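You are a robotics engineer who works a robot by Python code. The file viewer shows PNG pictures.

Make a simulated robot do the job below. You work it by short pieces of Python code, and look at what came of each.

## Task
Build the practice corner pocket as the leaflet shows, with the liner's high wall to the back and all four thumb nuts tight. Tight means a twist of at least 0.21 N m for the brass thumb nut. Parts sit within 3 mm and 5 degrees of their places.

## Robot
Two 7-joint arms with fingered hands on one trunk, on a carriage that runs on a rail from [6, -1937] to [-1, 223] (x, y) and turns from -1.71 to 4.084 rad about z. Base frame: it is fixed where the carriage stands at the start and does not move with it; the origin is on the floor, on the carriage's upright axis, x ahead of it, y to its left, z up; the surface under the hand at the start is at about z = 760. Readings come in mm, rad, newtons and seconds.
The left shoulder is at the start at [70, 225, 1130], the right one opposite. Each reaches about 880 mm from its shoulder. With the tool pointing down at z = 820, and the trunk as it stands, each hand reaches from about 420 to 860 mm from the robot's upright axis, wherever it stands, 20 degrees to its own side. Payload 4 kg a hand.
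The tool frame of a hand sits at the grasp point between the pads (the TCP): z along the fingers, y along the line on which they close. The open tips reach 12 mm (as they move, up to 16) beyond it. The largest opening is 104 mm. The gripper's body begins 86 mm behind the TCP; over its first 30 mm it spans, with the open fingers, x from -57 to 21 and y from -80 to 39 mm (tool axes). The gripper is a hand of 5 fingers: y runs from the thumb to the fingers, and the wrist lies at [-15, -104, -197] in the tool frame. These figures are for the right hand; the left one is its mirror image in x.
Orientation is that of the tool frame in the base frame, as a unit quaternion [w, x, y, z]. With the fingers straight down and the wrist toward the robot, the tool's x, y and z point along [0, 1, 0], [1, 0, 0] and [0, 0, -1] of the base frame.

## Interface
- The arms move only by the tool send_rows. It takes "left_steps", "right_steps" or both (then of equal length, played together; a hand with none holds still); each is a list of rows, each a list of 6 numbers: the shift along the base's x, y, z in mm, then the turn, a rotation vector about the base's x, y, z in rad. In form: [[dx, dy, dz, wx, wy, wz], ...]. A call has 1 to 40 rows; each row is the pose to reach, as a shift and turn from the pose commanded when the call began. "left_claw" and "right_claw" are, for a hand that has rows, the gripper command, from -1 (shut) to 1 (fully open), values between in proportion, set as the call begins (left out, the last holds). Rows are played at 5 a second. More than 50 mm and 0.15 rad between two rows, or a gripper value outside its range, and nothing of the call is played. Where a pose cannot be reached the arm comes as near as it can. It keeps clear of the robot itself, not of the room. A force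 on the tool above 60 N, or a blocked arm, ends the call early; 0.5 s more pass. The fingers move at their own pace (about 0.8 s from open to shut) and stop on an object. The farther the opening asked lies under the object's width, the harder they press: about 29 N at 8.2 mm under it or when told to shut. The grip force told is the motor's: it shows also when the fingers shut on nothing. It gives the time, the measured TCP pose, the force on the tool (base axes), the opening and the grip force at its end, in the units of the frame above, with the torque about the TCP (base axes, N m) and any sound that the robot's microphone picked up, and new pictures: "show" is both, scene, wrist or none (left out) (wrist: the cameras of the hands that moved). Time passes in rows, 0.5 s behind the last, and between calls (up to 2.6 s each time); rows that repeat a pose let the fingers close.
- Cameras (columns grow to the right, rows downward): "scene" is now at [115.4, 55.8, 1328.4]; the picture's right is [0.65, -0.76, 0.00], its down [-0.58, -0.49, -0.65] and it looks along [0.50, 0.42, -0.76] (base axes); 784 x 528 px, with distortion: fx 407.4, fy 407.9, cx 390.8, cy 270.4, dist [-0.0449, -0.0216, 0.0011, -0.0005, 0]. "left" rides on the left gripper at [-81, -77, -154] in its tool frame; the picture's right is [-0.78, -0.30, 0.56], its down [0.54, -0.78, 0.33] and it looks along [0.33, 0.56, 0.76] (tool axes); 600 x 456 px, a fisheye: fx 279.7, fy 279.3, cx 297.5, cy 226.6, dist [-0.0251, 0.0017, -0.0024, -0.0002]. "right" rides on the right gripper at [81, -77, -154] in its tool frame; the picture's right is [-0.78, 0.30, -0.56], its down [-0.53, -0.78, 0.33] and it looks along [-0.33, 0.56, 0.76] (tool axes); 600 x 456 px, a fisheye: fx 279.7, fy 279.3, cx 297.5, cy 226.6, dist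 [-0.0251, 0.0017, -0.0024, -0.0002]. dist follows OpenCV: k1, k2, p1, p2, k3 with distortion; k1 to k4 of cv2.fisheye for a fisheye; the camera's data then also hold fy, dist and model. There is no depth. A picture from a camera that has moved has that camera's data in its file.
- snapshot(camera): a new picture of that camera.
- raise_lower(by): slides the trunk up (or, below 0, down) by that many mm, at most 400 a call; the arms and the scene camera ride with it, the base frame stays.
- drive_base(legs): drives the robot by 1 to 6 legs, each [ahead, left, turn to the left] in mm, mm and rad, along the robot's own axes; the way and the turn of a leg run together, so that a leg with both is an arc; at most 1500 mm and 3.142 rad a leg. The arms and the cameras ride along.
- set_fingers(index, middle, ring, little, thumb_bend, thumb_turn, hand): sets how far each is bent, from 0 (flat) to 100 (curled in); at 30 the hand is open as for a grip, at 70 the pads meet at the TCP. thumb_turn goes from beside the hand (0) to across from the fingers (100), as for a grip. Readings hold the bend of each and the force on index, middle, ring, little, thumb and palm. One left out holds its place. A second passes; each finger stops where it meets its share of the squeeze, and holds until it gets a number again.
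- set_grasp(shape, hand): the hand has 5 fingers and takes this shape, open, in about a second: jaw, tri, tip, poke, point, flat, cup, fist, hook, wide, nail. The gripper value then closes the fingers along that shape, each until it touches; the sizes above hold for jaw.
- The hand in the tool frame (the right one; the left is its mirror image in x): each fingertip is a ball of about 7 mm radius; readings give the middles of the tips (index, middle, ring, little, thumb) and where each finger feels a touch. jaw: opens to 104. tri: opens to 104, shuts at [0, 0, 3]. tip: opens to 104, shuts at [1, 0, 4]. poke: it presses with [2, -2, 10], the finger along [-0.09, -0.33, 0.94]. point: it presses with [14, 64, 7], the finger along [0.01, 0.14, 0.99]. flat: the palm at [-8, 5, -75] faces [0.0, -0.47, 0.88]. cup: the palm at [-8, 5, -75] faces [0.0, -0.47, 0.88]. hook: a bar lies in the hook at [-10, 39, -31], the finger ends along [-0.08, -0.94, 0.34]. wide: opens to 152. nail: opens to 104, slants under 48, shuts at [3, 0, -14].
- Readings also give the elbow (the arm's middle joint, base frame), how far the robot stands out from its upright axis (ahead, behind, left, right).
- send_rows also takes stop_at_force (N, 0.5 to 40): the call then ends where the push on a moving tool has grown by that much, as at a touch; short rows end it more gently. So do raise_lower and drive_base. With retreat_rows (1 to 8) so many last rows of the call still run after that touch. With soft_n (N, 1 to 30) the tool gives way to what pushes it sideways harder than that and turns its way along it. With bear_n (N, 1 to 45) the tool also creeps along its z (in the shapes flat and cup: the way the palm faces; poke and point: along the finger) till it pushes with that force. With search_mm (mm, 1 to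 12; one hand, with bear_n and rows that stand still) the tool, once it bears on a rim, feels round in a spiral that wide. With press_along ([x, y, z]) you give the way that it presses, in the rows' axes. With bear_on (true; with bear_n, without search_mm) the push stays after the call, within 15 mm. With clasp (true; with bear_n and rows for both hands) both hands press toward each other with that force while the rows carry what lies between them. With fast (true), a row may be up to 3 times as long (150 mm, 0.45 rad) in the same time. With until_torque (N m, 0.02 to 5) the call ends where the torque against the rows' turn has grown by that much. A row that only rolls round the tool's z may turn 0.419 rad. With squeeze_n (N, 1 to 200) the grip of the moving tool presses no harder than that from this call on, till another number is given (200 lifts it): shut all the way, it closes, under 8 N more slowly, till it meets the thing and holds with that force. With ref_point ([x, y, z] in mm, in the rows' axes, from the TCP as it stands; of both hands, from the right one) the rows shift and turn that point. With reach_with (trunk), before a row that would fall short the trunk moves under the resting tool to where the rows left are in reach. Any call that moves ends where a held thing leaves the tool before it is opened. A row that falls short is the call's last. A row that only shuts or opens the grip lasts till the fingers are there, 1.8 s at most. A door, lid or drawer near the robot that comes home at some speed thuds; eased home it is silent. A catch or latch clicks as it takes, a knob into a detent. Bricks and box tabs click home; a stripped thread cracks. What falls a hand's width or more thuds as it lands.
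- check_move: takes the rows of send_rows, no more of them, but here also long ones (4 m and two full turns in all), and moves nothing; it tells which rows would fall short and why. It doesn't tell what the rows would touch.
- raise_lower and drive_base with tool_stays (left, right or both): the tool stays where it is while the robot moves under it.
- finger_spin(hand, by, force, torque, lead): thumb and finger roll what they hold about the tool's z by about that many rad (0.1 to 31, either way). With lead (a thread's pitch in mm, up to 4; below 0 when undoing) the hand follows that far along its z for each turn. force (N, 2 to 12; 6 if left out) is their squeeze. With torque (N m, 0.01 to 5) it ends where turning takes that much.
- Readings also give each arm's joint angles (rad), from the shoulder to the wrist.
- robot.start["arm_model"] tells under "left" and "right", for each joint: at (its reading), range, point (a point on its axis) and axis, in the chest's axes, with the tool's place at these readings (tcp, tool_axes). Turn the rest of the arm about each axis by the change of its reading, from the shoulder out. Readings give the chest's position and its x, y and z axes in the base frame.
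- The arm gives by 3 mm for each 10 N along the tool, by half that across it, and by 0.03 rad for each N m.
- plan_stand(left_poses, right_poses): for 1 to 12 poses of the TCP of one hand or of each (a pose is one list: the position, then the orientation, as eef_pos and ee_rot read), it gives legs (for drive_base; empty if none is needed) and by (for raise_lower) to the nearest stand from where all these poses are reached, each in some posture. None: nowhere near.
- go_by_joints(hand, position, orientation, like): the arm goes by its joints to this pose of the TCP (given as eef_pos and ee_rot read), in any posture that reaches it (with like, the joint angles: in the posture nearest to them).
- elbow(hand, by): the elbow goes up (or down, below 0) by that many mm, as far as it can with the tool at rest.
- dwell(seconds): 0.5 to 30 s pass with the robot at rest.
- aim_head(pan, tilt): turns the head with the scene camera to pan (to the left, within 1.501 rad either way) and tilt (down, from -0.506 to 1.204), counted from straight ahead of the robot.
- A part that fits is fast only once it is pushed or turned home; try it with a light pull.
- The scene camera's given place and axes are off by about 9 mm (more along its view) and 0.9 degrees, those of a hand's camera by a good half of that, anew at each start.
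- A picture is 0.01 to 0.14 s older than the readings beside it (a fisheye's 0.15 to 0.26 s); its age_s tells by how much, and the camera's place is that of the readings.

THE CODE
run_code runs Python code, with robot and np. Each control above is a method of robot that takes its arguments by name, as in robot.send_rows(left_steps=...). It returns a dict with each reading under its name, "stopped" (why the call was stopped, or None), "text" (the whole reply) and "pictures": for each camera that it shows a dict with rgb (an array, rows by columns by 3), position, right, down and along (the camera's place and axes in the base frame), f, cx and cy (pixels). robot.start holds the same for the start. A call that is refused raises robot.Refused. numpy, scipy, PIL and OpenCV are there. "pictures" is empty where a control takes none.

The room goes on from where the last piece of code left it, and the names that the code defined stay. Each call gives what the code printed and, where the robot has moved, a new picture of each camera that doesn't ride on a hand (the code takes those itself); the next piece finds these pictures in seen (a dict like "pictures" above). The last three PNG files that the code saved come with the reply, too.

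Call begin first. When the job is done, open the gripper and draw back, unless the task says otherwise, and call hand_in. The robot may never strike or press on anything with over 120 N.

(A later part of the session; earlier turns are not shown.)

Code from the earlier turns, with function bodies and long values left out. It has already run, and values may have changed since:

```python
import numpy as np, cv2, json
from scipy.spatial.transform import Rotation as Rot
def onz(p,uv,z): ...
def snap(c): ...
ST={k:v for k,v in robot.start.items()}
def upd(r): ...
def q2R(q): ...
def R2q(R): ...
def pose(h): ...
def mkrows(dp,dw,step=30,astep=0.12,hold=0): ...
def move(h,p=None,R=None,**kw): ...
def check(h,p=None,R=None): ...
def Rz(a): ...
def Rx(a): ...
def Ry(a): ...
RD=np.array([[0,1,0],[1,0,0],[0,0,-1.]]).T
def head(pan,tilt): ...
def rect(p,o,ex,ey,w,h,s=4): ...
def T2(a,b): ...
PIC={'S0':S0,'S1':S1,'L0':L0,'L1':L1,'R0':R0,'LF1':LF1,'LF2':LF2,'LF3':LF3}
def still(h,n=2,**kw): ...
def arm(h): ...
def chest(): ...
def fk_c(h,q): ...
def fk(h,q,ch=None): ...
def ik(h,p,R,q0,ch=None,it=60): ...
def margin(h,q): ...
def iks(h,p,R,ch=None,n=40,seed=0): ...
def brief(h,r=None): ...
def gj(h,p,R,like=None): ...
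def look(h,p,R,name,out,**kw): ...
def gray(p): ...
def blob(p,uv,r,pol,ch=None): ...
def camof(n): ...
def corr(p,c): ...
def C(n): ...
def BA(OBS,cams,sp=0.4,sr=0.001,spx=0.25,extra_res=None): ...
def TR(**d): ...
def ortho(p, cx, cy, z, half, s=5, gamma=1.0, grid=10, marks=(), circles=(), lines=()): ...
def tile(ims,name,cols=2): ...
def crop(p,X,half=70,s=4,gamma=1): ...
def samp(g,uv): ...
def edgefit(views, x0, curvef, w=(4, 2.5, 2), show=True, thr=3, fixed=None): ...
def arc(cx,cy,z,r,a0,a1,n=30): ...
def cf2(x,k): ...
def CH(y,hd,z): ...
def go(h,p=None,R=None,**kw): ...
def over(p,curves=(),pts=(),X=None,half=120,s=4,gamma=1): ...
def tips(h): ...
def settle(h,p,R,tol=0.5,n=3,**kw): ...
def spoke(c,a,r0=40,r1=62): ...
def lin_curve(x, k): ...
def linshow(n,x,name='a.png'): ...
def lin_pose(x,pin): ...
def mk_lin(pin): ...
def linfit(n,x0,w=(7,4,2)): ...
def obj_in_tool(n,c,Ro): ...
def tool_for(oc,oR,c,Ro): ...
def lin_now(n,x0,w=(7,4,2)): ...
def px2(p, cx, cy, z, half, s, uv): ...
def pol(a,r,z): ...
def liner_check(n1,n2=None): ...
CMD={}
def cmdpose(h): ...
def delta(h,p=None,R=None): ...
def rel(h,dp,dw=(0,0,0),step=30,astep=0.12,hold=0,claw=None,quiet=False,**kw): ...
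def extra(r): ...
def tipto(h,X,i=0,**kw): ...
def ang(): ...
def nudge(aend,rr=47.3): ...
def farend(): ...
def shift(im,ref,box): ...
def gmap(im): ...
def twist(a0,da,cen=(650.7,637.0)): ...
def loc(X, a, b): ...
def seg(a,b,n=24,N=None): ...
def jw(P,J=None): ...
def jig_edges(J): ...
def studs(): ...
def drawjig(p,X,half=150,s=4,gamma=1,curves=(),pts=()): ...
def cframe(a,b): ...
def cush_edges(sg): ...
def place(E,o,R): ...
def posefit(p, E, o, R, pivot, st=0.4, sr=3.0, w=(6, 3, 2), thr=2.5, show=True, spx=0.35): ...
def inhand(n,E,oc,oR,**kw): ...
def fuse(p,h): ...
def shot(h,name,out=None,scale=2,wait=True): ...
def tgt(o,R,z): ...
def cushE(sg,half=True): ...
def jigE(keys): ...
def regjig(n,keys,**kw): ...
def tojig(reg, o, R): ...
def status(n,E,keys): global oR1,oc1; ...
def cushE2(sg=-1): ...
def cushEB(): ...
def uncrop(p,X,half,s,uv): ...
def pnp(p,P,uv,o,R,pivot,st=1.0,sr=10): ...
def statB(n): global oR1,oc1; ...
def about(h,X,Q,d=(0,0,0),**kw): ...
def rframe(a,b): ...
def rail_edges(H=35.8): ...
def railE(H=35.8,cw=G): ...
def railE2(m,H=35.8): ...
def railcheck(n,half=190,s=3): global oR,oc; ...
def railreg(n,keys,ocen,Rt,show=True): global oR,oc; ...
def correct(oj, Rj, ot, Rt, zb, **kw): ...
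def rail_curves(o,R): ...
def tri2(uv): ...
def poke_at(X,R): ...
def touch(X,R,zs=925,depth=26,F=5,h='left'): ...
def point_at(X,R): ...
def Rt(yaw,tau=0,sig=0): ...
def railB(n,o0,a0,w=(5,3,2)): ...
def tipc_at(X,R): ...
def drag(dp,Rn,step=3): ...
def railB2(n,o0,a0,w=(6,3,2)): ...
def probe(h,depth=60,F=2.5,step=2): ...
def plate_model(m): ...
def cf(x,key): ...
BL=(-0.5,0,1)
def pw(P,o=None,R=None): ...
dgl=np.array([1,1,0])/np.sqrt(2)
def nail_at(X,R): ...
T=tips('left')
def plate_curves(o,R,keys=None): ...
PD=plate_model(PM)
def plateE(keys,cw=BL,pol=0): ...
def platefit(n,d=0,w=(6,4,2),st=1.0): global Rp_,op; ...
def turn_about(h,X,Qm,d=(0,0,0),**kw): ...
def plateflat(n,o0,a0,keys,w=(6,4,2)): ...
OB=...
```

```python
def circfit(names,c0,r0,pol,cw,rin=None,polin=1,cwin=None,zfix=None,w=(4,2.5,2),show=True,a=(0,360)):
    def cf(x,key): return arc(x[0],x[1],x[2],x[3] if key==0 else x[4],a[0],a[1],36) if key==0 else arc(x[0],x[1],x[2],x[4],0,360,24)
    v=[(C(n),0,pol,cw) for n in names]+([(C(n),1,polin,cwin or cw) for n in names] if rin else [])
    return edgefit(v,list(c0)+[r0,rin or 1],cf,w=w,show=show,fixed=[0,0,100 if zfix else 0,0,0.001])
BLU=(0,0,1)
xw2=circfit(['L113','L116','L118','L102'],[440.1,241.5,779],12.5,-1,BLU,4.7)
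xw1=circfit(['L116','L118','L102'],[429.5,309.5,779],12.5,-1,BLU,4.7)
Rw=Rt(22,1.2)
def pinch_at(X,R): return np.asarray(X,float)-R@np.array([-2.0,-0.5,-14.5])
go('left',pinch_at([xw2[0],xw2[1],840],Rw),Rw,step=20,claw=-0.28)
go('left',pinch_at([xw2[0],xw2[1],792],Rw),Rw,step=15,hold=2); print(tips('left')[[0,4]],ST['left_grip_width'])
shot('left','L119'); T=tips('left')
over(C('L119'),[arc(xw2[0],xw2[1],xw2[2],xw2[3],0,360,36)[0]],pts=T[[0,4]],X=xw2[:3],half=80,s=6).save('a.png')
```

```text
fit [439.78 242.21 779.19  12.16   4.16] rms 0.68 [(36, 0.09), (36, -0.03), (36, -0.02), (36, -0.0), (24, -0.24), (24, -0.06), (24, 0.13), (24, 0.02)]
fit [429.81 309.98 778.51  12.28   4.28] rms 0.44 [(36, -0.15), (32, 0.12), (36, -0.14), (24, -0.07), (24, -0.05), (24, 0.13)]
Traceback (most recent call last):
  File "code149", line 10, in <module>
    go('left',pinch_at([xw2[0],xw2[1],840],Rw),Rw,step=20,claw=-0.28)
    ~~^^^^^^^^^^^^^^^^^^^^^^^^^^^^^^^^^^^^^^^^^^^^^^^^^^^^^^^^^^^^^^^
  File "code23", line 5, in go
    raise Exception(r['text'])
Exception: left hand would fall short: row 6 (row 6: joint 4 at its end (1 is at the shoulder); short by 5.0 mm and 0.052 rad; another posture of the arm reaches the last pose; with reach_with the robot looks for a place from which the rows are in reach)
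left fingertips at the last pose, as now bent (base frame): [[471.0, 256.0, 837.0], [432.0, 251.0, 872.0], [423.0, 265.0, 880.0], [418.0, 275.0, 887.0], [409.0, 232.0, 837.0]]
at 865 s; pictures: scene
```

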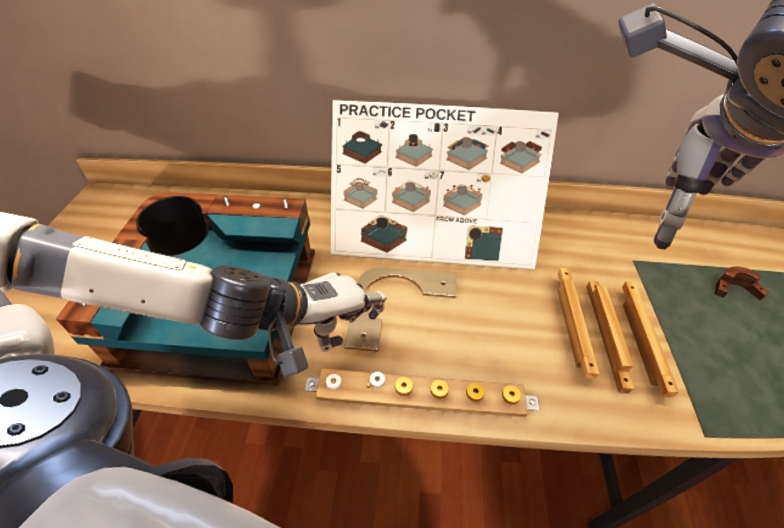

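```python
go('left',np.array([520,270,880.]),Rt(0,0),step=20,claw=-0.28)
r=upd(robot.drive_base(legs=[[0,0,0.45]],tool_stays='both')); print(r['stopped']); CMD['left']=pose('left'); CMD['right']=pose('right'); arm('left'); print(pose('right')[0])
go('left',pinch_at([xw2[0],xw2[1],840],Rw),Rw,step=20,claw=-0.28)
go('left',pinch_at([xw2[0],xw2[1],792],Rw),Rw,step=15,hold=2); print(tips('left')[[0,4]],ST['left_grip_width'])
shot('left','L119'); T=tips('left')
over(C('L119'),[arc(xw2[0],xw2[1],xw2[2],xw2[3],0,360,36)[0]],pts=T[[0,4]],X=xw2[:3],half=80,s=6).save('a.png')
```

```text
left t 866.6 stop None pos [519.7, 269.3, 879.0] q [0.0, 0.707, 0.707, 0.001] F [0.4, 0.7, 0.1] T [0.0, -0.01, -0.02] w 37.1 gf 0.1 ff [0.0, 0.1, 0.0, 0.0, 0.0, 0.0]
  elbow [428.4, 603.5, 1118.2] q [1.353, 1.239, -1.62, 2.402, 0.689, -1.541, 1.726] chest [1.4, 220.7, 1148.9]
None
  elbow [376.6, 605.1, 1093.4] q [1.389, 0.593, -1.602, 2.044, 0.73, -1.489, 1.55] chest [-0.4, 221.4, 1151.3]
[ 483.7  -61.5 1110.6]
left t 872.5 stop None pos [439.5, 244.1, 824.3] q [0.008, 0.561, 0.828, 0.009] F [-0.6, -0.6, 0.3] T [0.02, 0.0, 0.01] w 37.1 gf 0.0 ff [0.0, 0.0, 0.1, 0.0, 0.0, 0.0]
  elbow [387.7, 534.4, 1039.9] q [1.234, 0.361, -1.695, 2.096, 0.611, -1.897, 2.105] chest [0.7, 221.3, 1150.2]
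left t 873.9 stop None pos [440.6, 243.4, 777.6] q [0.007, 0.561, 0.828, 0.009] F [0.2, -0.4, 0.1] T [0.02, 0.03, 0.02] w 37.1 gf 0.1 ff [0.0, 0.0, 0.1, 0.1, 0.1, 0.0]
  elbow [382.5, 530.2, 1023.8] q [1.182, 0.354, -1.77, 2.028, 0.532, -1.819, 2.128] chest [0.2, 222.4, 1148.7]
[[464.896 252.046 792.392]
 [414.749 232.027 791.563]] 37.1
at 875 s; pictures: scene, a.png
```

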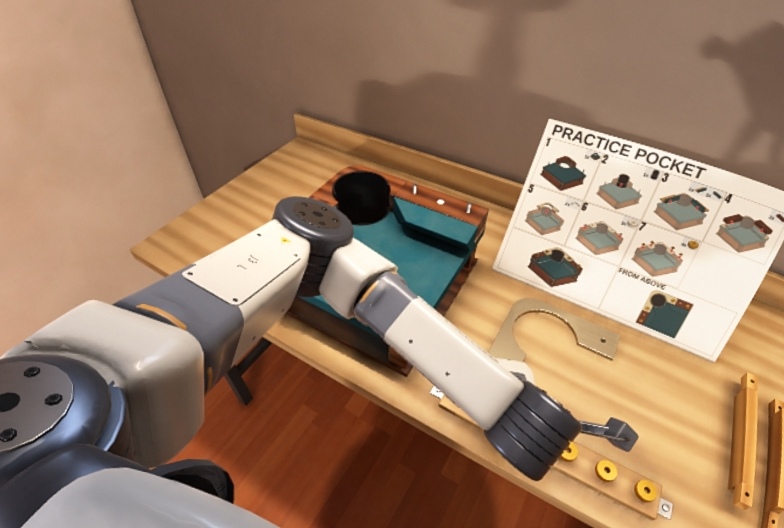

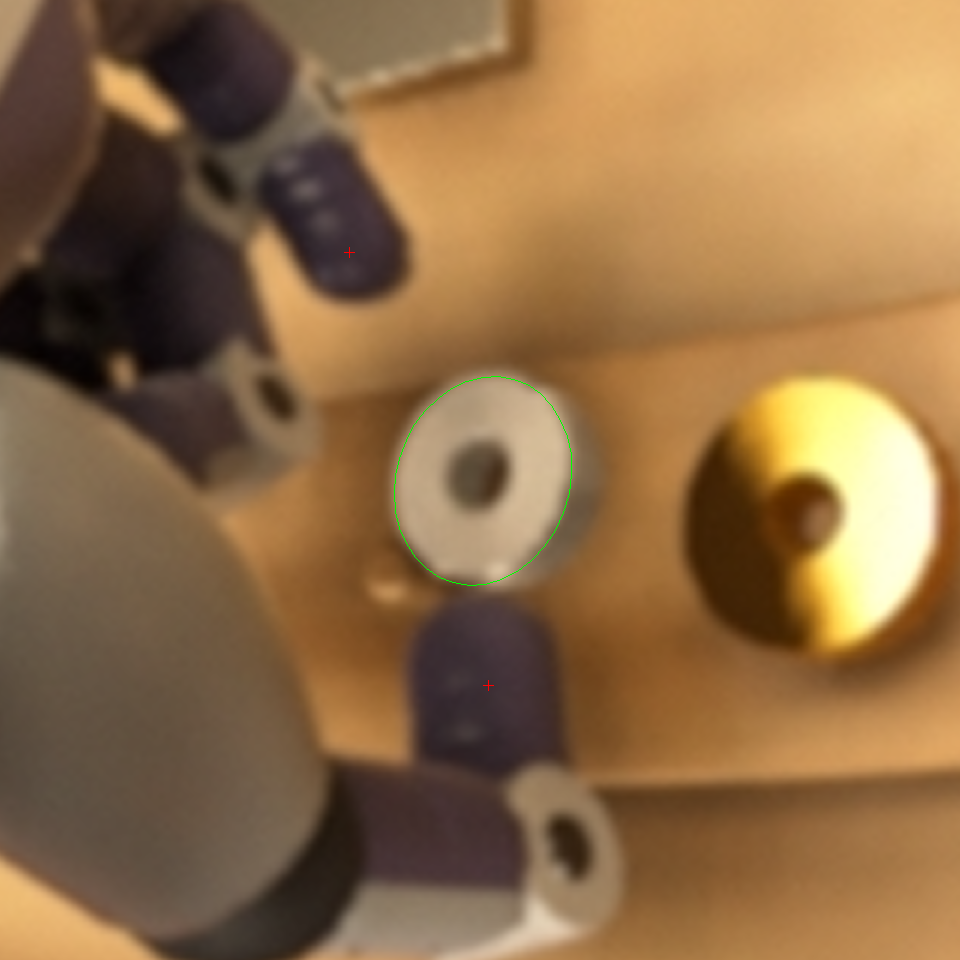

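```python
Rw=Rt(22,2.0)
go('left',pinch_at([xw2[0],xw2[1],784],Rw),Rw,step=4,hold=1,stop_at_force=2)
r=rel('left',[0,0,-10],step=1,stop_at_force=2); print(tips('left')[[0,4]])
r=rel('left',[0,0,0],hold=7,bear_n=2.5,claw=-1,squeeze_n=5); print(tips('left')[[0,4]])
shot('left','L120')
r=rel('left',[0,0,24],step=8,hold=2)
shot('left','L121')
tile([crop(C(n),(tips('left')[0]+tips('left')[4])/2-d,half=60,s=6) for n,d in (('L120',np.array([0,0,22])),('L121',0))],'a.png',2)
```

```text
left t 875.5 stop None pos [440.2, 243.5, 769.3] q [0.009, 0.557, 0.83, 0.013] F [-0.3, 0.0, 0.2] T [0.0, 0.02, -0.04] w 37.1 gf 0.0 ff [0.0, 0.0, 0.0, 0.0, 0.0, 0.1]
  elbow [381.4, 529.2, 1016.3] q [1.166, 0.346, -1.782, 2.009, 0.51, -1.819, 2.138] chest [0.3, 222.4, 1148.7]
left t 877.1 stop stopped in row 5 (left hand): the force on the tool changed by as much as was asked; the commanded pose now lies on the row's line, as far along as the tool got pos [441.2, 241.9, 765.7] q [0.009, 0.557, 0.83, 0.013] F [0.4, 0.0, 0.7] T [0.0, 0.03, -0.01] w 37.1 gf 0.2 ff [0.1, 0.1, 0.1, 0.0, 0.4, 0.0]
  >> left_touch: [-, -, -, -, [-1.2, -26.7, -7.3]] | stopped in row 5 (left hand): the force on the tool changed by as much as was asked; the commanded pose now lies on the row's line, as far along as the tool got
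[[465.302 250.697 780.719]
 [415.343 230.238 779.411]]
left t 880.2 stop None pos [440.7, 241.9, 764.8] q [0.009, 0.557, 0.83, 0.013] F [0.1, -0.1, 2.3] T [-0.02, 0.05, -0.03] w 18.1 gf 4.7 ff [6.6, 0.0, 0.0, 0.0, 7.9, 0.0]
  >> left_touch: [[-1.2, 11.1, -10.9], -, -, -, [-2.6, -13.0, -12.2]]
[[456.382 244.439 778.498]
 [424.354 233.7   778.231]]
left t 882.0 stop None pos [440.6, 243.2, 787.7] q [0.009, 0.557, 0.83, 0.013] F [0.3, 0.2, 0.0] T [-0.01, 0.01, 0.01] w 17.3 gf 5.2 ff [5.9, 0.0, 0.0, 0.1, 5.8, 0.0]
  >> left_touch: [[-1.4, 11.1, -11.9], -, -, -, [-1.8, -11.7, -13.3]]
at 883 s; pictures: scene, a.png
```

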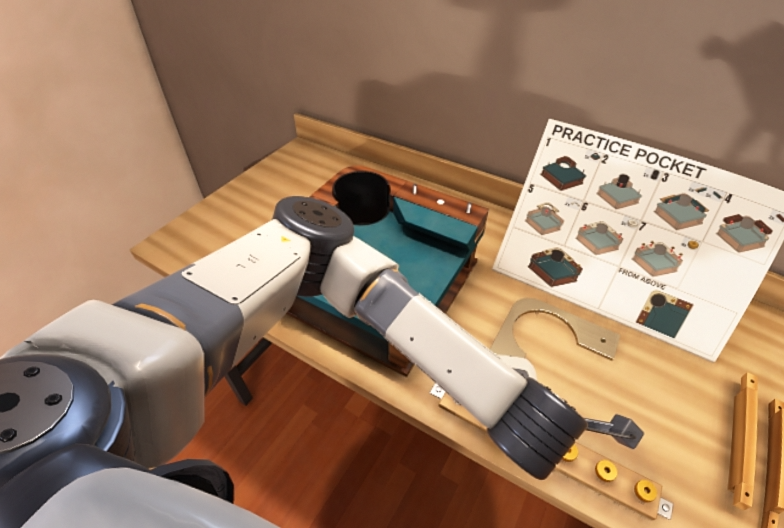

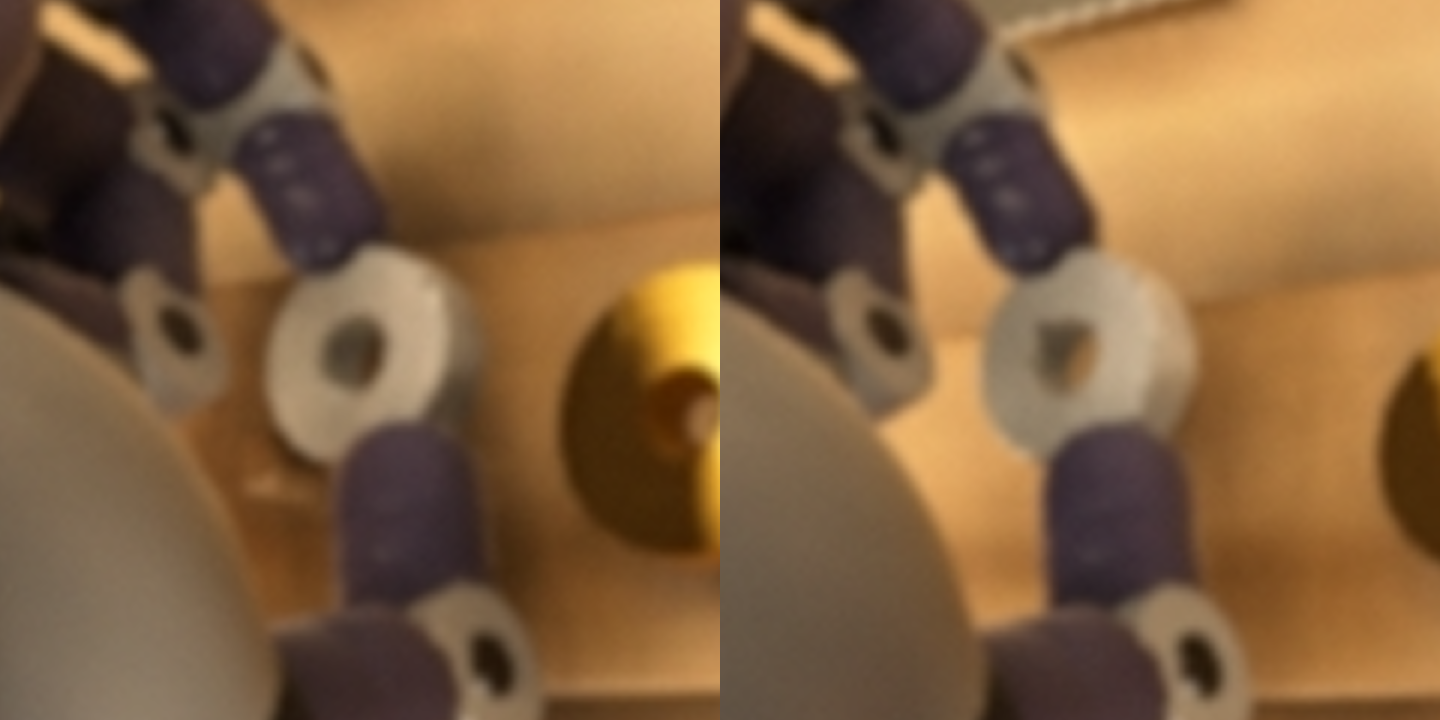

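```python
Rw=Rt(5,2.0)
rel('left',[0,0,15],step=10,quiet=True)
go('left',pinch_at([560,324,810],Rw),Rw,step=20)
go('left',pinch_at([560,324,776],Rw),Rw,step=10,hold=1)
r=rel('left',[0,0,-12],step=1,stop_at_force=2); print(tips('left')[[0,4]])
still('left',3,left_claw=-0.28)
rel('left',[0,0,50],step=10,quiet=True)
go('left',np.array([600,300,850.]),Rt(10,0),step=20,hold=2,claw=-0.2)
shot('left','L122','b.png')
oP,RP=plateflat('L122',[661.7,274.4],-0.6,['o2','i1','i2','c','h1','h2','e1','e2'])
```

```text
left t 885.5 stop None pos [560.7, 327.9, 795.7] q [0.013, 0.676, 0.737, 0.013] F [-0.2, 0.0, 0.9] T [-0.01, 0.0, 0.01] w 17.3 gf 4.7 ff [5.8, 0.0, 0.1, 0.0, 5.8, 0.1]
  >> left_touch: [[-1.6, 11.0, -12.1], -, -, -, [-2.4, -12.0, -13.0]]
  elbow [355.5, 631.9, 1077.7] q [1.337, 0.67, -1.775, 1.906, 0.564, -1.271, 1.625] chest [0.3, 221.2, 1147.9]
left t 886.7 stop None pos [561.2, 327.0, 761.1] q [0.014, 0.676, 0.737, 0.012] F [0.2, 0.4, -0.2] T [-0.02, -0.01, 0.0] w 17.3 gf 4.7 ff [5.8, 0.0, 0.0, 0.1, 5.8, 0.1]
  >> left_touch: [[-1.9, 10.5, -12.1], -, -, -, [-2.0, -11.1, -12.5]]
  elbow [355.4, 620.1, 1060.6] q [1.267, 0.648, -1.789, 1.845, 0.492, -1.23, 1.649] chest [0.4, 221.1, 1147.9]
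left t 889.4 stop stopped in row 11 (left hand): the force on the tool changed by as much as was asked; the commanded pose now lies on the row's line, as far along as the tool got pos [560.1, 326.0, 754.0] q [0.014, 0.676, 0.737, 0.012] F [-0.5, 0.0, 0.6] T [0.02, 0.02, -0.01] w 17.3 gf 5.5 ff [6.0, 0.1, 0.1, 0.0, 6.3, 0.1]
  >> left_touch: [[-1.4, 10.3, -11.7], -, -, -, [-1.9, -13.6, -13.1]] | stopped in row 11 (left hand): the force on the tool changed by as much as was asked; the commanded pose now lies on the row's line, as far along as the tool got
[[575.754 323.8   767.789]
 [541.983 323.088 767.345]]
left t 893.7 stop None pos [598.4, 300.0, 850.7] q [-0.002, 0.644, 0.765, 0.001] F [-0.4, 0.7, 0.2] T [0.05, 0.02, 0.02] w 41.2 gf 0.0 ff [0.0, 0.0, 0.0, 0.0, 0.0, 0.0]
  elbow [381.2, 593.7, 1095.9] q [1.398, 0.553, -1.655, 1.759, 0.738, -1.381, 1.548] chest [-0.5, 221.2, 1149.3]
fit [661.41 274.15  -0.55] rms 0.41 [(24, -0.14), (12, -0.13), (12, -0.17), (50, 0.07), (24, -0.06), (24, 0.06), (12, 0.02), (12, -0.13)]
at 894 s; pictures: scene, b.png
```

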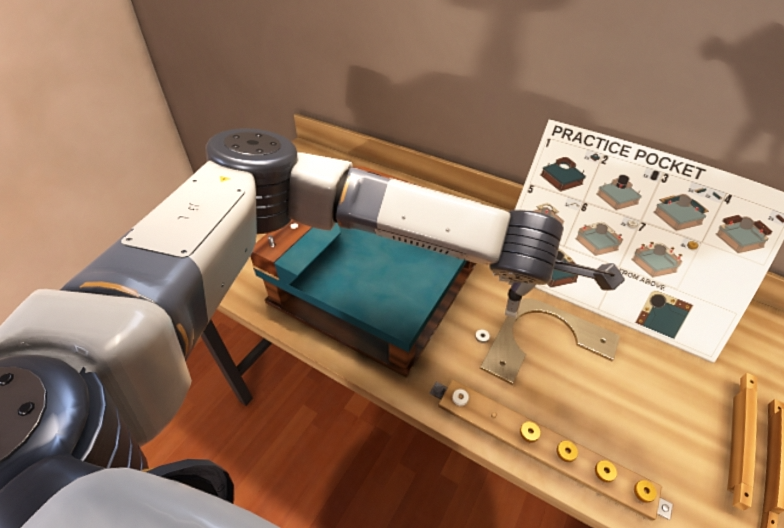

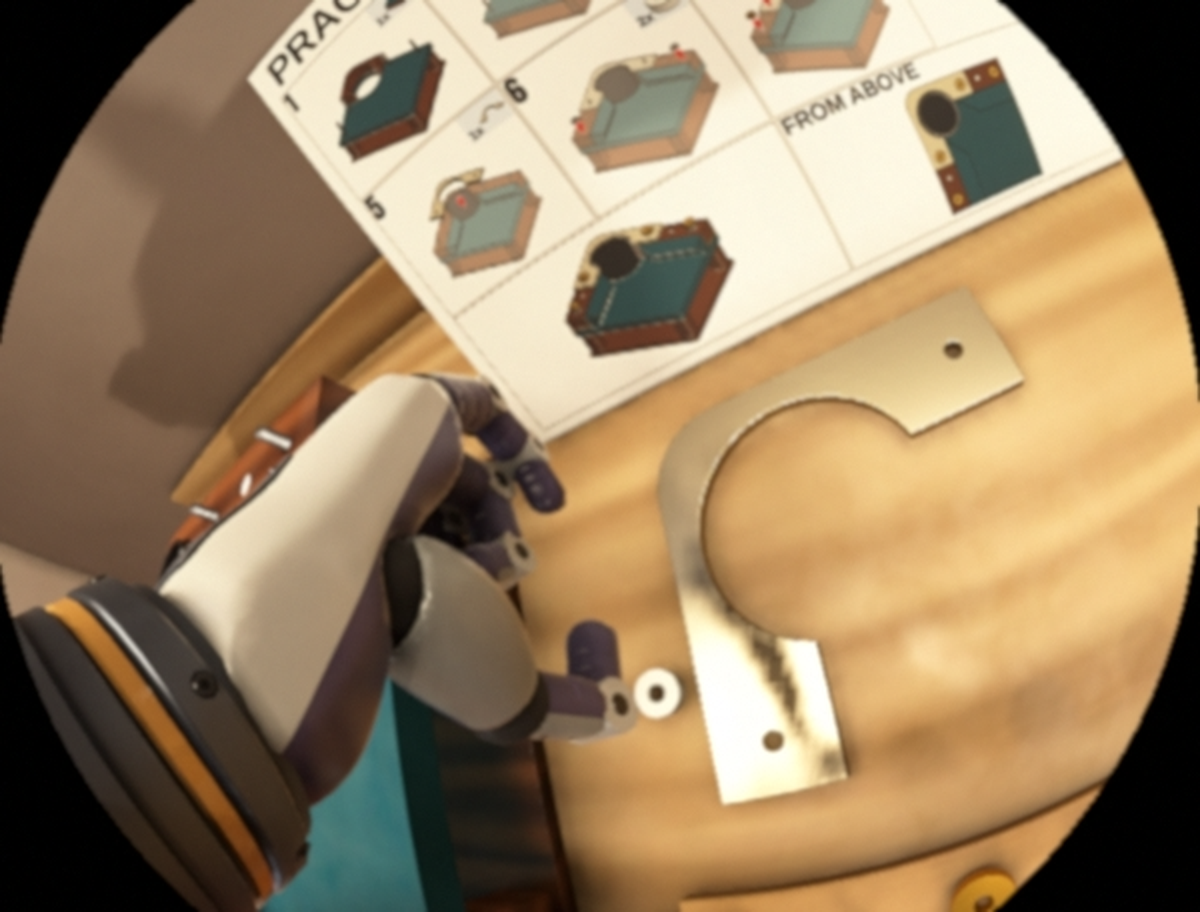

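```python
xw=circfit(['L122'],[560,324,768],12.2,-1,BLU,4.3,zfix=True)
gP=pw(np.array([-43.5,-43.5,0])+dgl*(56.3+85.2)/2); RgP=Rt(44.5,1.5)
go('left',pinch_at([gP[0],gP[1],810],RgP),RgP,step=20,hold=1)
go('left',pinch_at([gP[0],gP[1],774],RgP),RgP,step=10,hold=1)
r=rel('left',[0,0,-12],step=1,stop_at_force=2)
r=rel('left',[0,0,0],hold=7,bear_n=3,claw=-1,squeeze_n=15); print(tips('left')[[0,4]])
Xs=pw([-94,-94,-7.5]); axt=RP@np.array([1,-1,0])/np.sqrt(2)
Qm=Rot.from_rotvec(axt*np.radians(11)).as_matrix(); print((Qm@(gP-Xs)+Xs))
turn_about('left',Xs,Qm,step=3,astep=0.025,hold=3); print(ST['left_mean force'])
shot('left','L123')
EP=plateE(['o2','i2','e2','h2'])+[(PD['c'][0][:22],PD['c'][1][:22],0,BL),(PD['c'][0][41:],PD['c'][1][41:],0,BL),seg([-150,29.2,0],[-70,29.2,0],14,[0,1,0])+(0,BL),(PD['r'][0][:7],PD['r'][1][:7],0,BL)]
op=Xs+Qm@(oP-Xs); Rp_=Qm@RP; platefit('L123',w=(8,5,3,2))
print('underside over washer',(op+Rp_@np.array([-112,15,-7.5])).round(1))
over(C('L123'),plate_curves(op,Rp_),X=gP+[0,-60,0],half=220,s=2.5).save('a.png')
```

```text
fit [560.63 325.71 768.    12.15   3.81] rms 0.2 [(36, -0.01), (24, -0.02)]
left t 896.2 stop None pos [669.1, 284.8, 796.7] q [0.003, 0.387, 0.922, 0.014] F [-0.5, 0.3, -0.1] T [-0.02, 0.02, 0.01] w 41.2 gf 0.1 ff [0.0, 0.1, 0.0, 0.1, 0.0, 0.1]
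  elbow [406.6, 480.6, 1059.8] q [1.316, 0.199, -1.649, 1.175, 0.738, -1.562, 1.895] chest [-0.4, 221.0, 1146.7]
left t 897.5 stop None pos [666.8, 283.4, 757.7] q [0.007, 0.388, 0.921, 0.012] F [-0.2, 0.2, -0.2] T [0.0, -0.02, -0.01] w 41.2 gf 0.0 ff [0.0, 0.0, 0.0, 0.0, 0.0, 0.0]
  elbow [401.6, 468.6, 1039.7] q [1.253, 0.175, -1.66, 1.112, 0.693, -1.501, 1.909] chest [-0.3, 220.7, 1146.7]
left t 899.4 stop stopped in row 7 (left hand): the force on the tool changed by as much as was asked; the commanded pose now lies on the row's line, as far along as the tool got pos [669.3, 283.0, 754.0] q [0.007, 0.388, 0.922, 0.012] F [-0.3, 0.1, 1.0] T [-0.02, 0.0, 0.0] w 41.8 gf 0.1 ff [0.0, 0.0, 0.0, 0.1, 0.3, 0.0]
  >> left_touch: [-, -, -, -, [1.8, -23.0, -6.6]] | stopped in row 7 (left hand): the force on the tool changed by as much as was asked; the commanded pose now lies on the row's line, as far along as the tool got
left t 902.5 stop None pos [669.2, 282.5, 753.9] q [0.005, 0.387, 0.922, 0.011] F [-0.7, 0.5, 2.3] T [-0.06, 0.06, 0.0] w 25.7 gf 15.3 ff [12.6, 0.1, 0.0, 0.0, 14.3, 0.0]
  >> left_touch: [[-1.5, 15.6, -11.7], -, -, -, [-1.4, -16.6, -9.3]]
[[684.692 293.513 767.76 ]
 [654.489 264.856 768.454]]
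[665.114 277.783 794.289]
left t 905.1 stop None pos [666.6, 281.9, 779.4] q [0.04, 0.385, 0.916, 0.101] F [0.3, -0.1, -1.0] T [0.0, 0.01, -0.02] w 25.8 gf 7.1 ff [5.7, 0.0, 0.1, 0.0, 6.6, 0.0]
  >> left_touch: [[-1.0, 15.3, -13.6], -, -, -, [0.3, -15.6, -8.5]]
[0.25, -0.09, -1.05]
posefit [ 0.89  1.72 -1.88 -0.67  0.6   0.28] [(24, -0.0), (10, -0.37), (4, -0.13), (24, -0.18), (22, 0.25), (9, 0.03), (13, -0.03), (6, 0.16)]
L123 [659.6 273.2 790.8] [ 7.06 -7.23  0.29] [[501.9, 248.2, 760.0], [633.3, 115.6, 760.2]]
underside over washer [549.4 290.3 771.3]
at 906 s; pictures: scene, a.png
```

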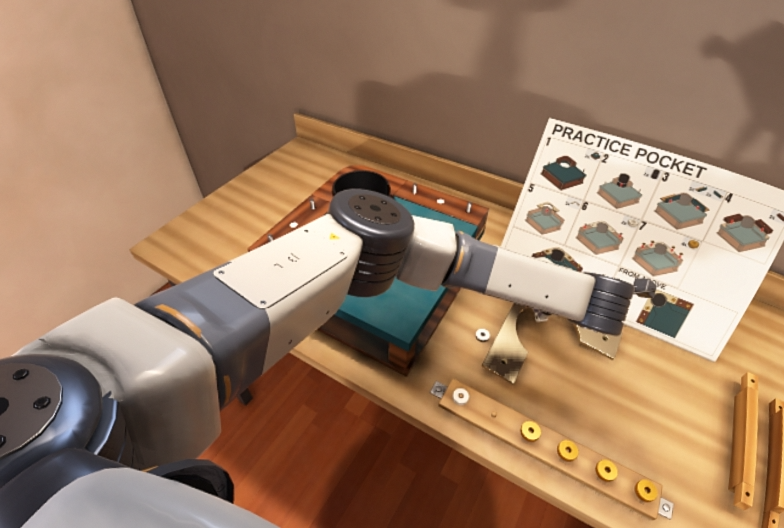

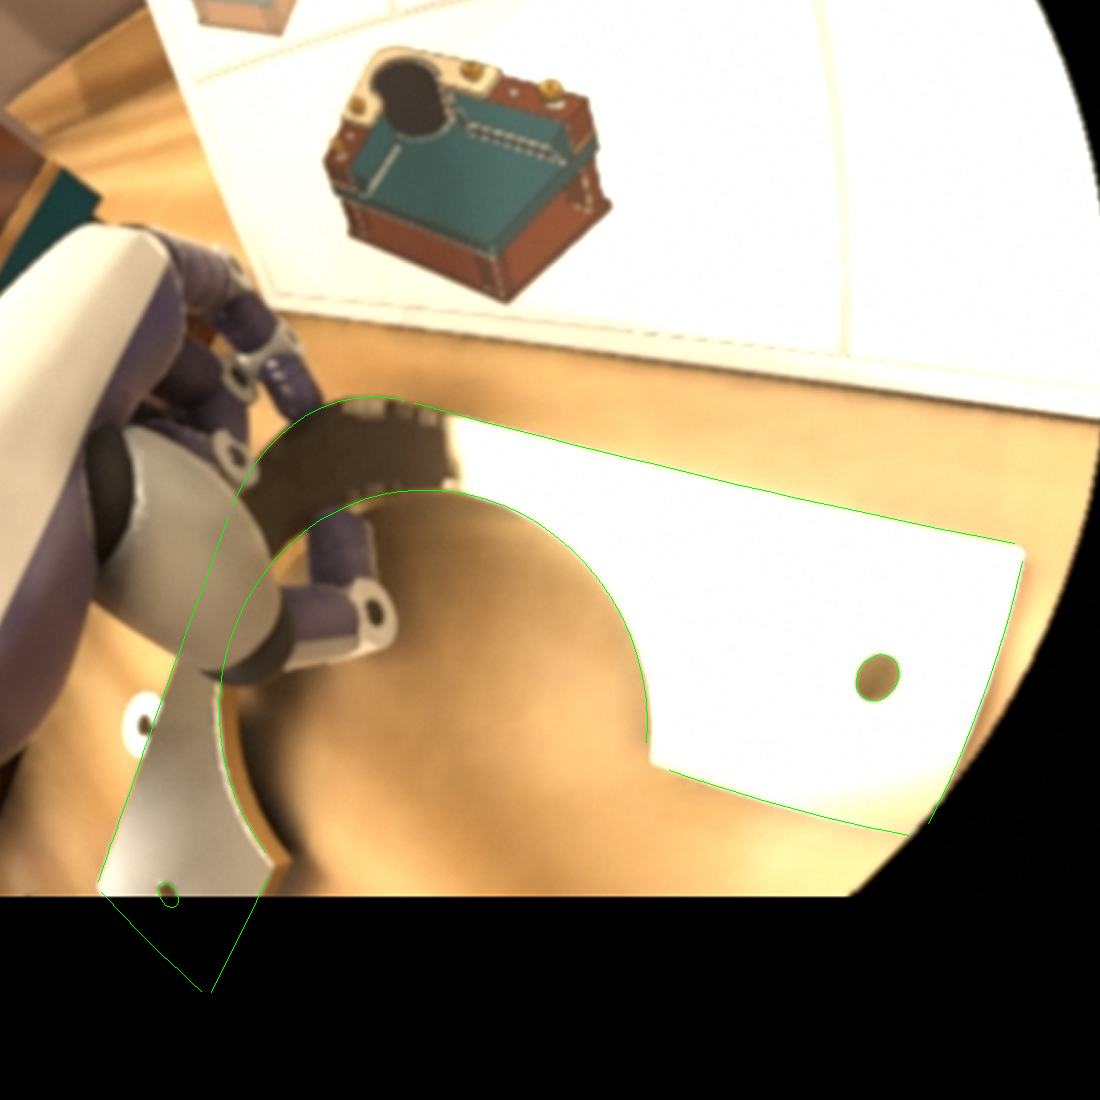

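```python
r=rel('left',[-2,31,0],step=3,hold=2,stop_at_force=3)
shot('left','L124'); platefit('L124',[-2,31,0],w=(8,5,3,2))
print('washer in plate frame',Rp_.T@(np.array([xw[0],xw[1],768])-op))
over(C('L124'),plate_curves(op,Rp_),X=gP+[0,-30,0],half=220,s=2.5).save('a.png')
```

```text
left t 908.5 stop None pos [664.4, 311.8, 778.8] q [0.04, 0.386, 0.916, 0.101] F [0.4, 0.2, -1.2] T [-0.03, 0.01, 0.05] w 24.7 gf 14.9 ff [12.8, 0.0, 0.0, 0.1, 13.0, 0.1]
  >> left_touch: [[0.1, 14.7, -9.7], -, -, -, [-0.3, -16.8, -8.0]]
posefit [ 1.88  4.21 -6.15 -6.74 -0.17  0.94] [(10, -0.17), (2, -1.64), (4, 0.48), (6, -0.33), (8, -0.65), (9, -0.35), (14, -0.18), (6, -0.03)]
L124 [659.6 308.6 785.3] [ 0.38 -7.32  1.66] [[502.4, 277.6, 757.3], [635.9, 148.2, 773.3]]
washer in plate frame [-99.988  18.969  -4.67 ]
at 909 s; pictures: scene, a.png
```

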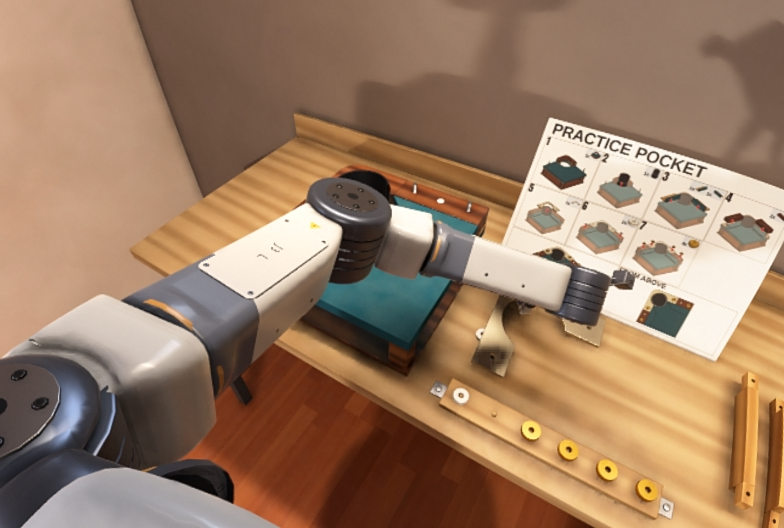

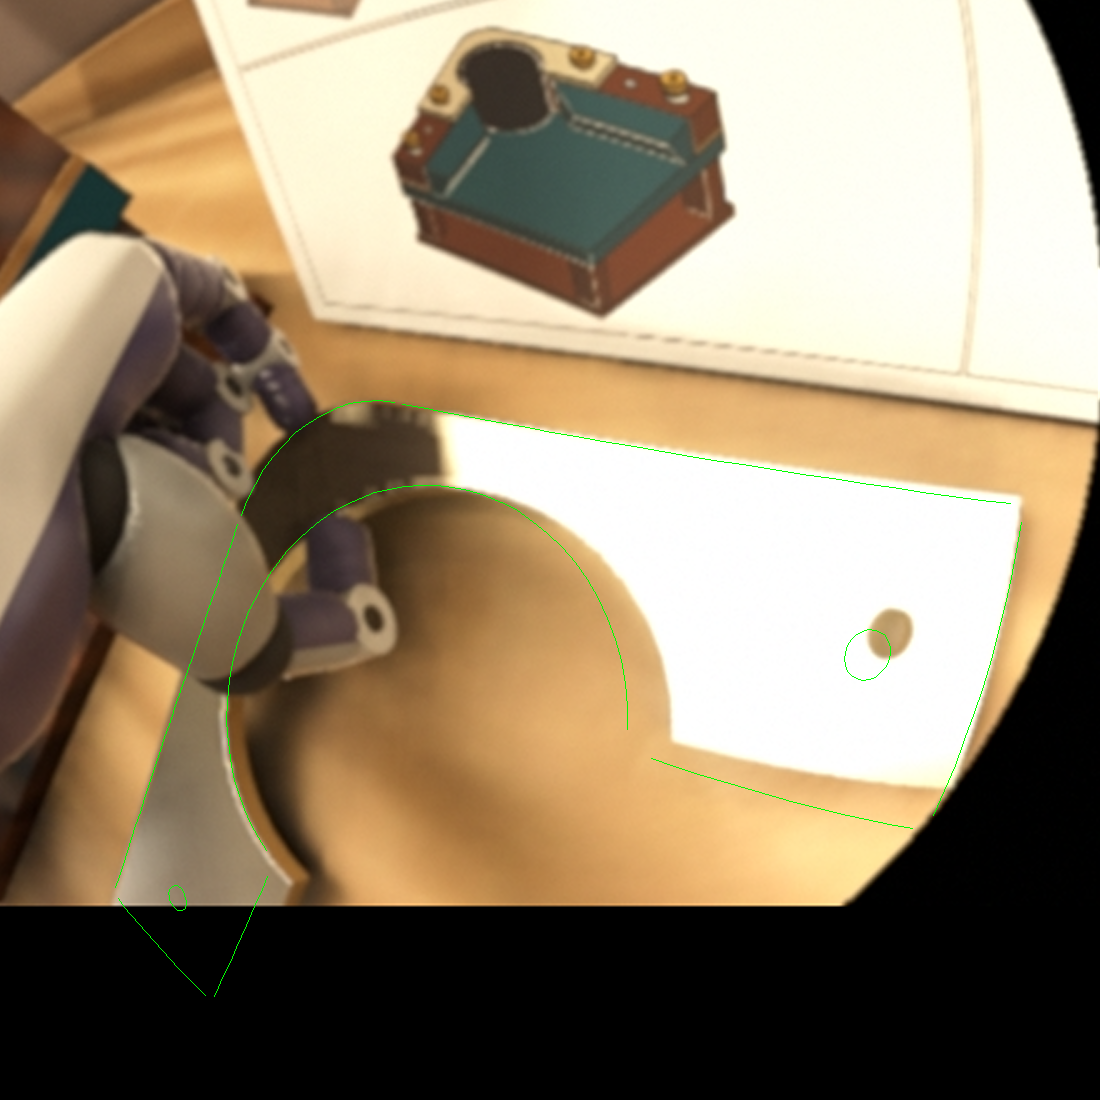

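```python
r=rel('left',[-3,7,0],step=3,hold=1,stop_at_force=3)
p,R=cmdpose('left'); X=p+R@np.array([-2,-0.5,-14.5])
Rf=Ry(3.5)@Rt(47,1.5)
pf=pinch_at([X[0]+2,X[1]+2,772.5],Rf)
r=move('left',pf,Rf,step=2.5,astep=0.025,hold=1,stop_at_force=3)
if not r['stopped']: r=rel('left',[0,0,-5],step=1,stop_at_force=2)
still('left',3,left_claw=-0.2)
rel('left',[0,0,45],step=10,quiet=True)
go('left',np.array([585,300,850.]),Rt(0,0),step=20,hold=2)
upd(robot.set_grasp(shape='tri',hand='left'))
shot('left','L125','b.png')
```

```text
left t 910.1 stop None pos [661.4, 319.6, 781.4] q [0.04, 0.386, 0.916, 0.101] F [0.5, 0.2, -2.2] T [-0.01, 0.02, 0.08] w 24.7 gf 15.1 ff [12.6, 0.0, 0.0, 0.0, 13.1, 0.0]
  >> left_touch: [[-0.5, 15.6, -8.3], -, -, -, [0.1, -15.8, -8.2]]
left t 912.6 stop None pos [660.2, 319.8, 757.7] q [-0.025, 0.366, 0.93, -0.001] F [0.5, -0.5, 0.2] T [0.04, -0.01, 0.0] w 24.9 gf 15.7 ff [14.2, 0.1, 0.0, 0.1, 14.3, 0.0]
  >> left_touch: [[0.7, 14.3, -9.1], -, -, -, [-0.6, -17.2, -9.1]]
left t 914.1 stop stopped in row 5 (left hand): the force on the tool changed by as much as was asked; the commanded pose now lies on the row's line, as far along as the tool got pos [660.7, 319.2, 754.7] q [-0.024, 0.366, 0.93, -0.001] F [-0.1, -0.6, -0.1] T [0.02, 0.01, -0.05] w 25.2 gf 14.7 ff [13.9, 0.0, 0.0, 0.1, 14.5, 0.0]
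  >> left_touch: [[0.5, 14.9, -8.4], -, -, -, [-0.9, -15.9, -8.9]] | stopped in row 5 (left hand): the force on the tool changed by as much as was asked; the commanded pose now lies on the row's line, as far along as the tool got
left t 919.3 stop None pos [584.9, 301.4, 852.4] q [0.002, 0.707, 0.707, 0.001] F [-0.2, 1.1, -0.1] T [0.01, 0.0, -0.01] w 41.5 gf 0.1 ff [0.0, 0.1, 0.1, 0.0, 0.1, 0.0]
  elbow [370.3, 613.8, 1095.5] q [1.403, 0.625, -1.651, 1.843, 0.745, -1.286, 1.417] chest [0.2, 221.9, 1143.5]
at 921 s; pictures: scene, b.png
```

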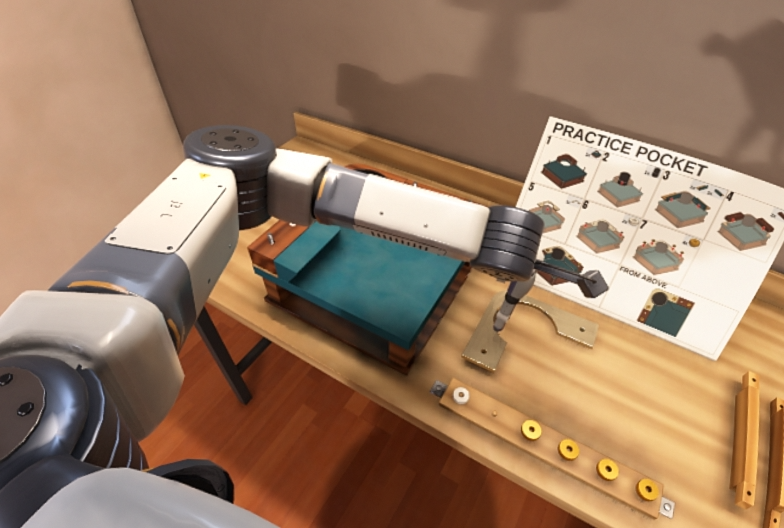

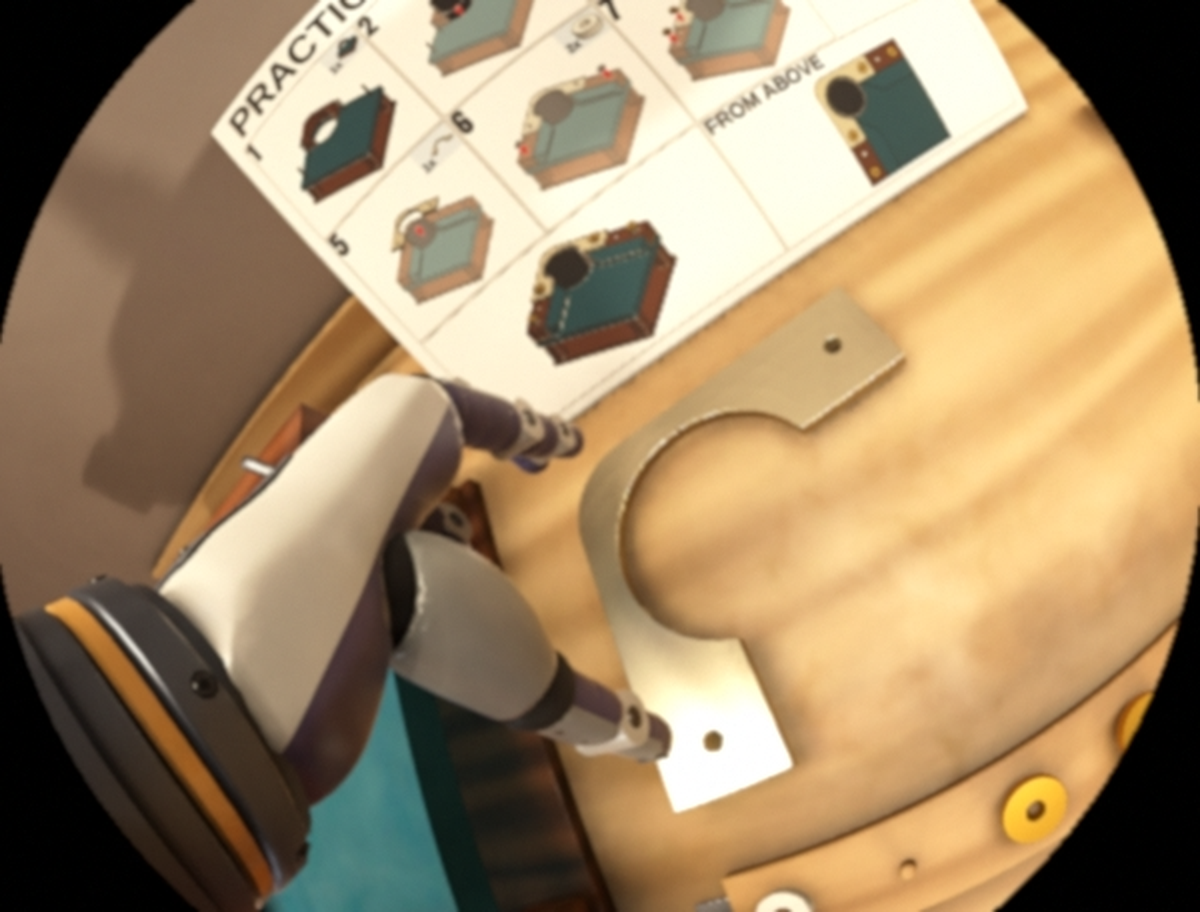

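```python
u1=blob(PIC['L125'],np.array([713,741])/2,5,-1); u2=blob(PIC['L125'],np.array([832,345])/2,4,-1)
h1=onz(C('L125'),u1,778.5)[0]; h2=onz(C('L125'),u2,769.3)[0]; a=np.degrees(np.arctan2(*(h2-h1)[1::-1]))+45; print(h1,h2,np.linalg.norm(h1-h2),a)
Rp_=Rz(a)@Ry(3.9); op=(h1+h2)/2+Rp_@np.array([68,68,0.])
EA=plateE(['o2','i2','e2','h2','h1','i1','e1','r','c'])+[seg([-110,29.2,0],[-15,29.2,0],14,[0,1,0])+(0,BL)]
op,Rp_=posefit(C('L125'),EA,op,Rp_,op+Rp_@np.array([-43,-43,0]),st=1,sr=2,w=(4,3,2))
print(op.round(1),Rot.from_matrix(Rp_).as_euler('ZYX',degrees=True).round(2))
for v in ([29,-160,-7.5],[29,-13,-7.5],[-93,-17,-7.5],[-160.7,10,-7.5]): print(v,(op+Rp_@np.array(v)).round(1))
over(C('L125'),plate_curves(op,Rp_),X=[600,245,767],half=170,s=3).save('a.png')
```

```text
[519.838 310.159 778.5  ] [658.897 177.486 769.3  ] 192.41660491272188 1.346130610854189
posefit [-0.46  0.21 -0.32 -0.69 -0.2  -0.07] [(24, -0.33), (12, -0.54), (12, 0.48), (24, 0.3), (24, -0.02), (12, -0.31), (12, -0.16), (12, 0.64), (50, 0.15), (13, 0.1)]
[655.2 313.5 768.6] [ 1.22  3.71 -0.7 ]
[29, -160, -7.5] [687.2 154.1 761.2]
[29, -13, -7.5] [683.9 301.  759.4]
[-93, -17, -7.5] [562.3 294.4 767.3]
[-160.7, 10, -7.5] [494.2 320.  771.4]
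at 921 s; pictures: a.png
```

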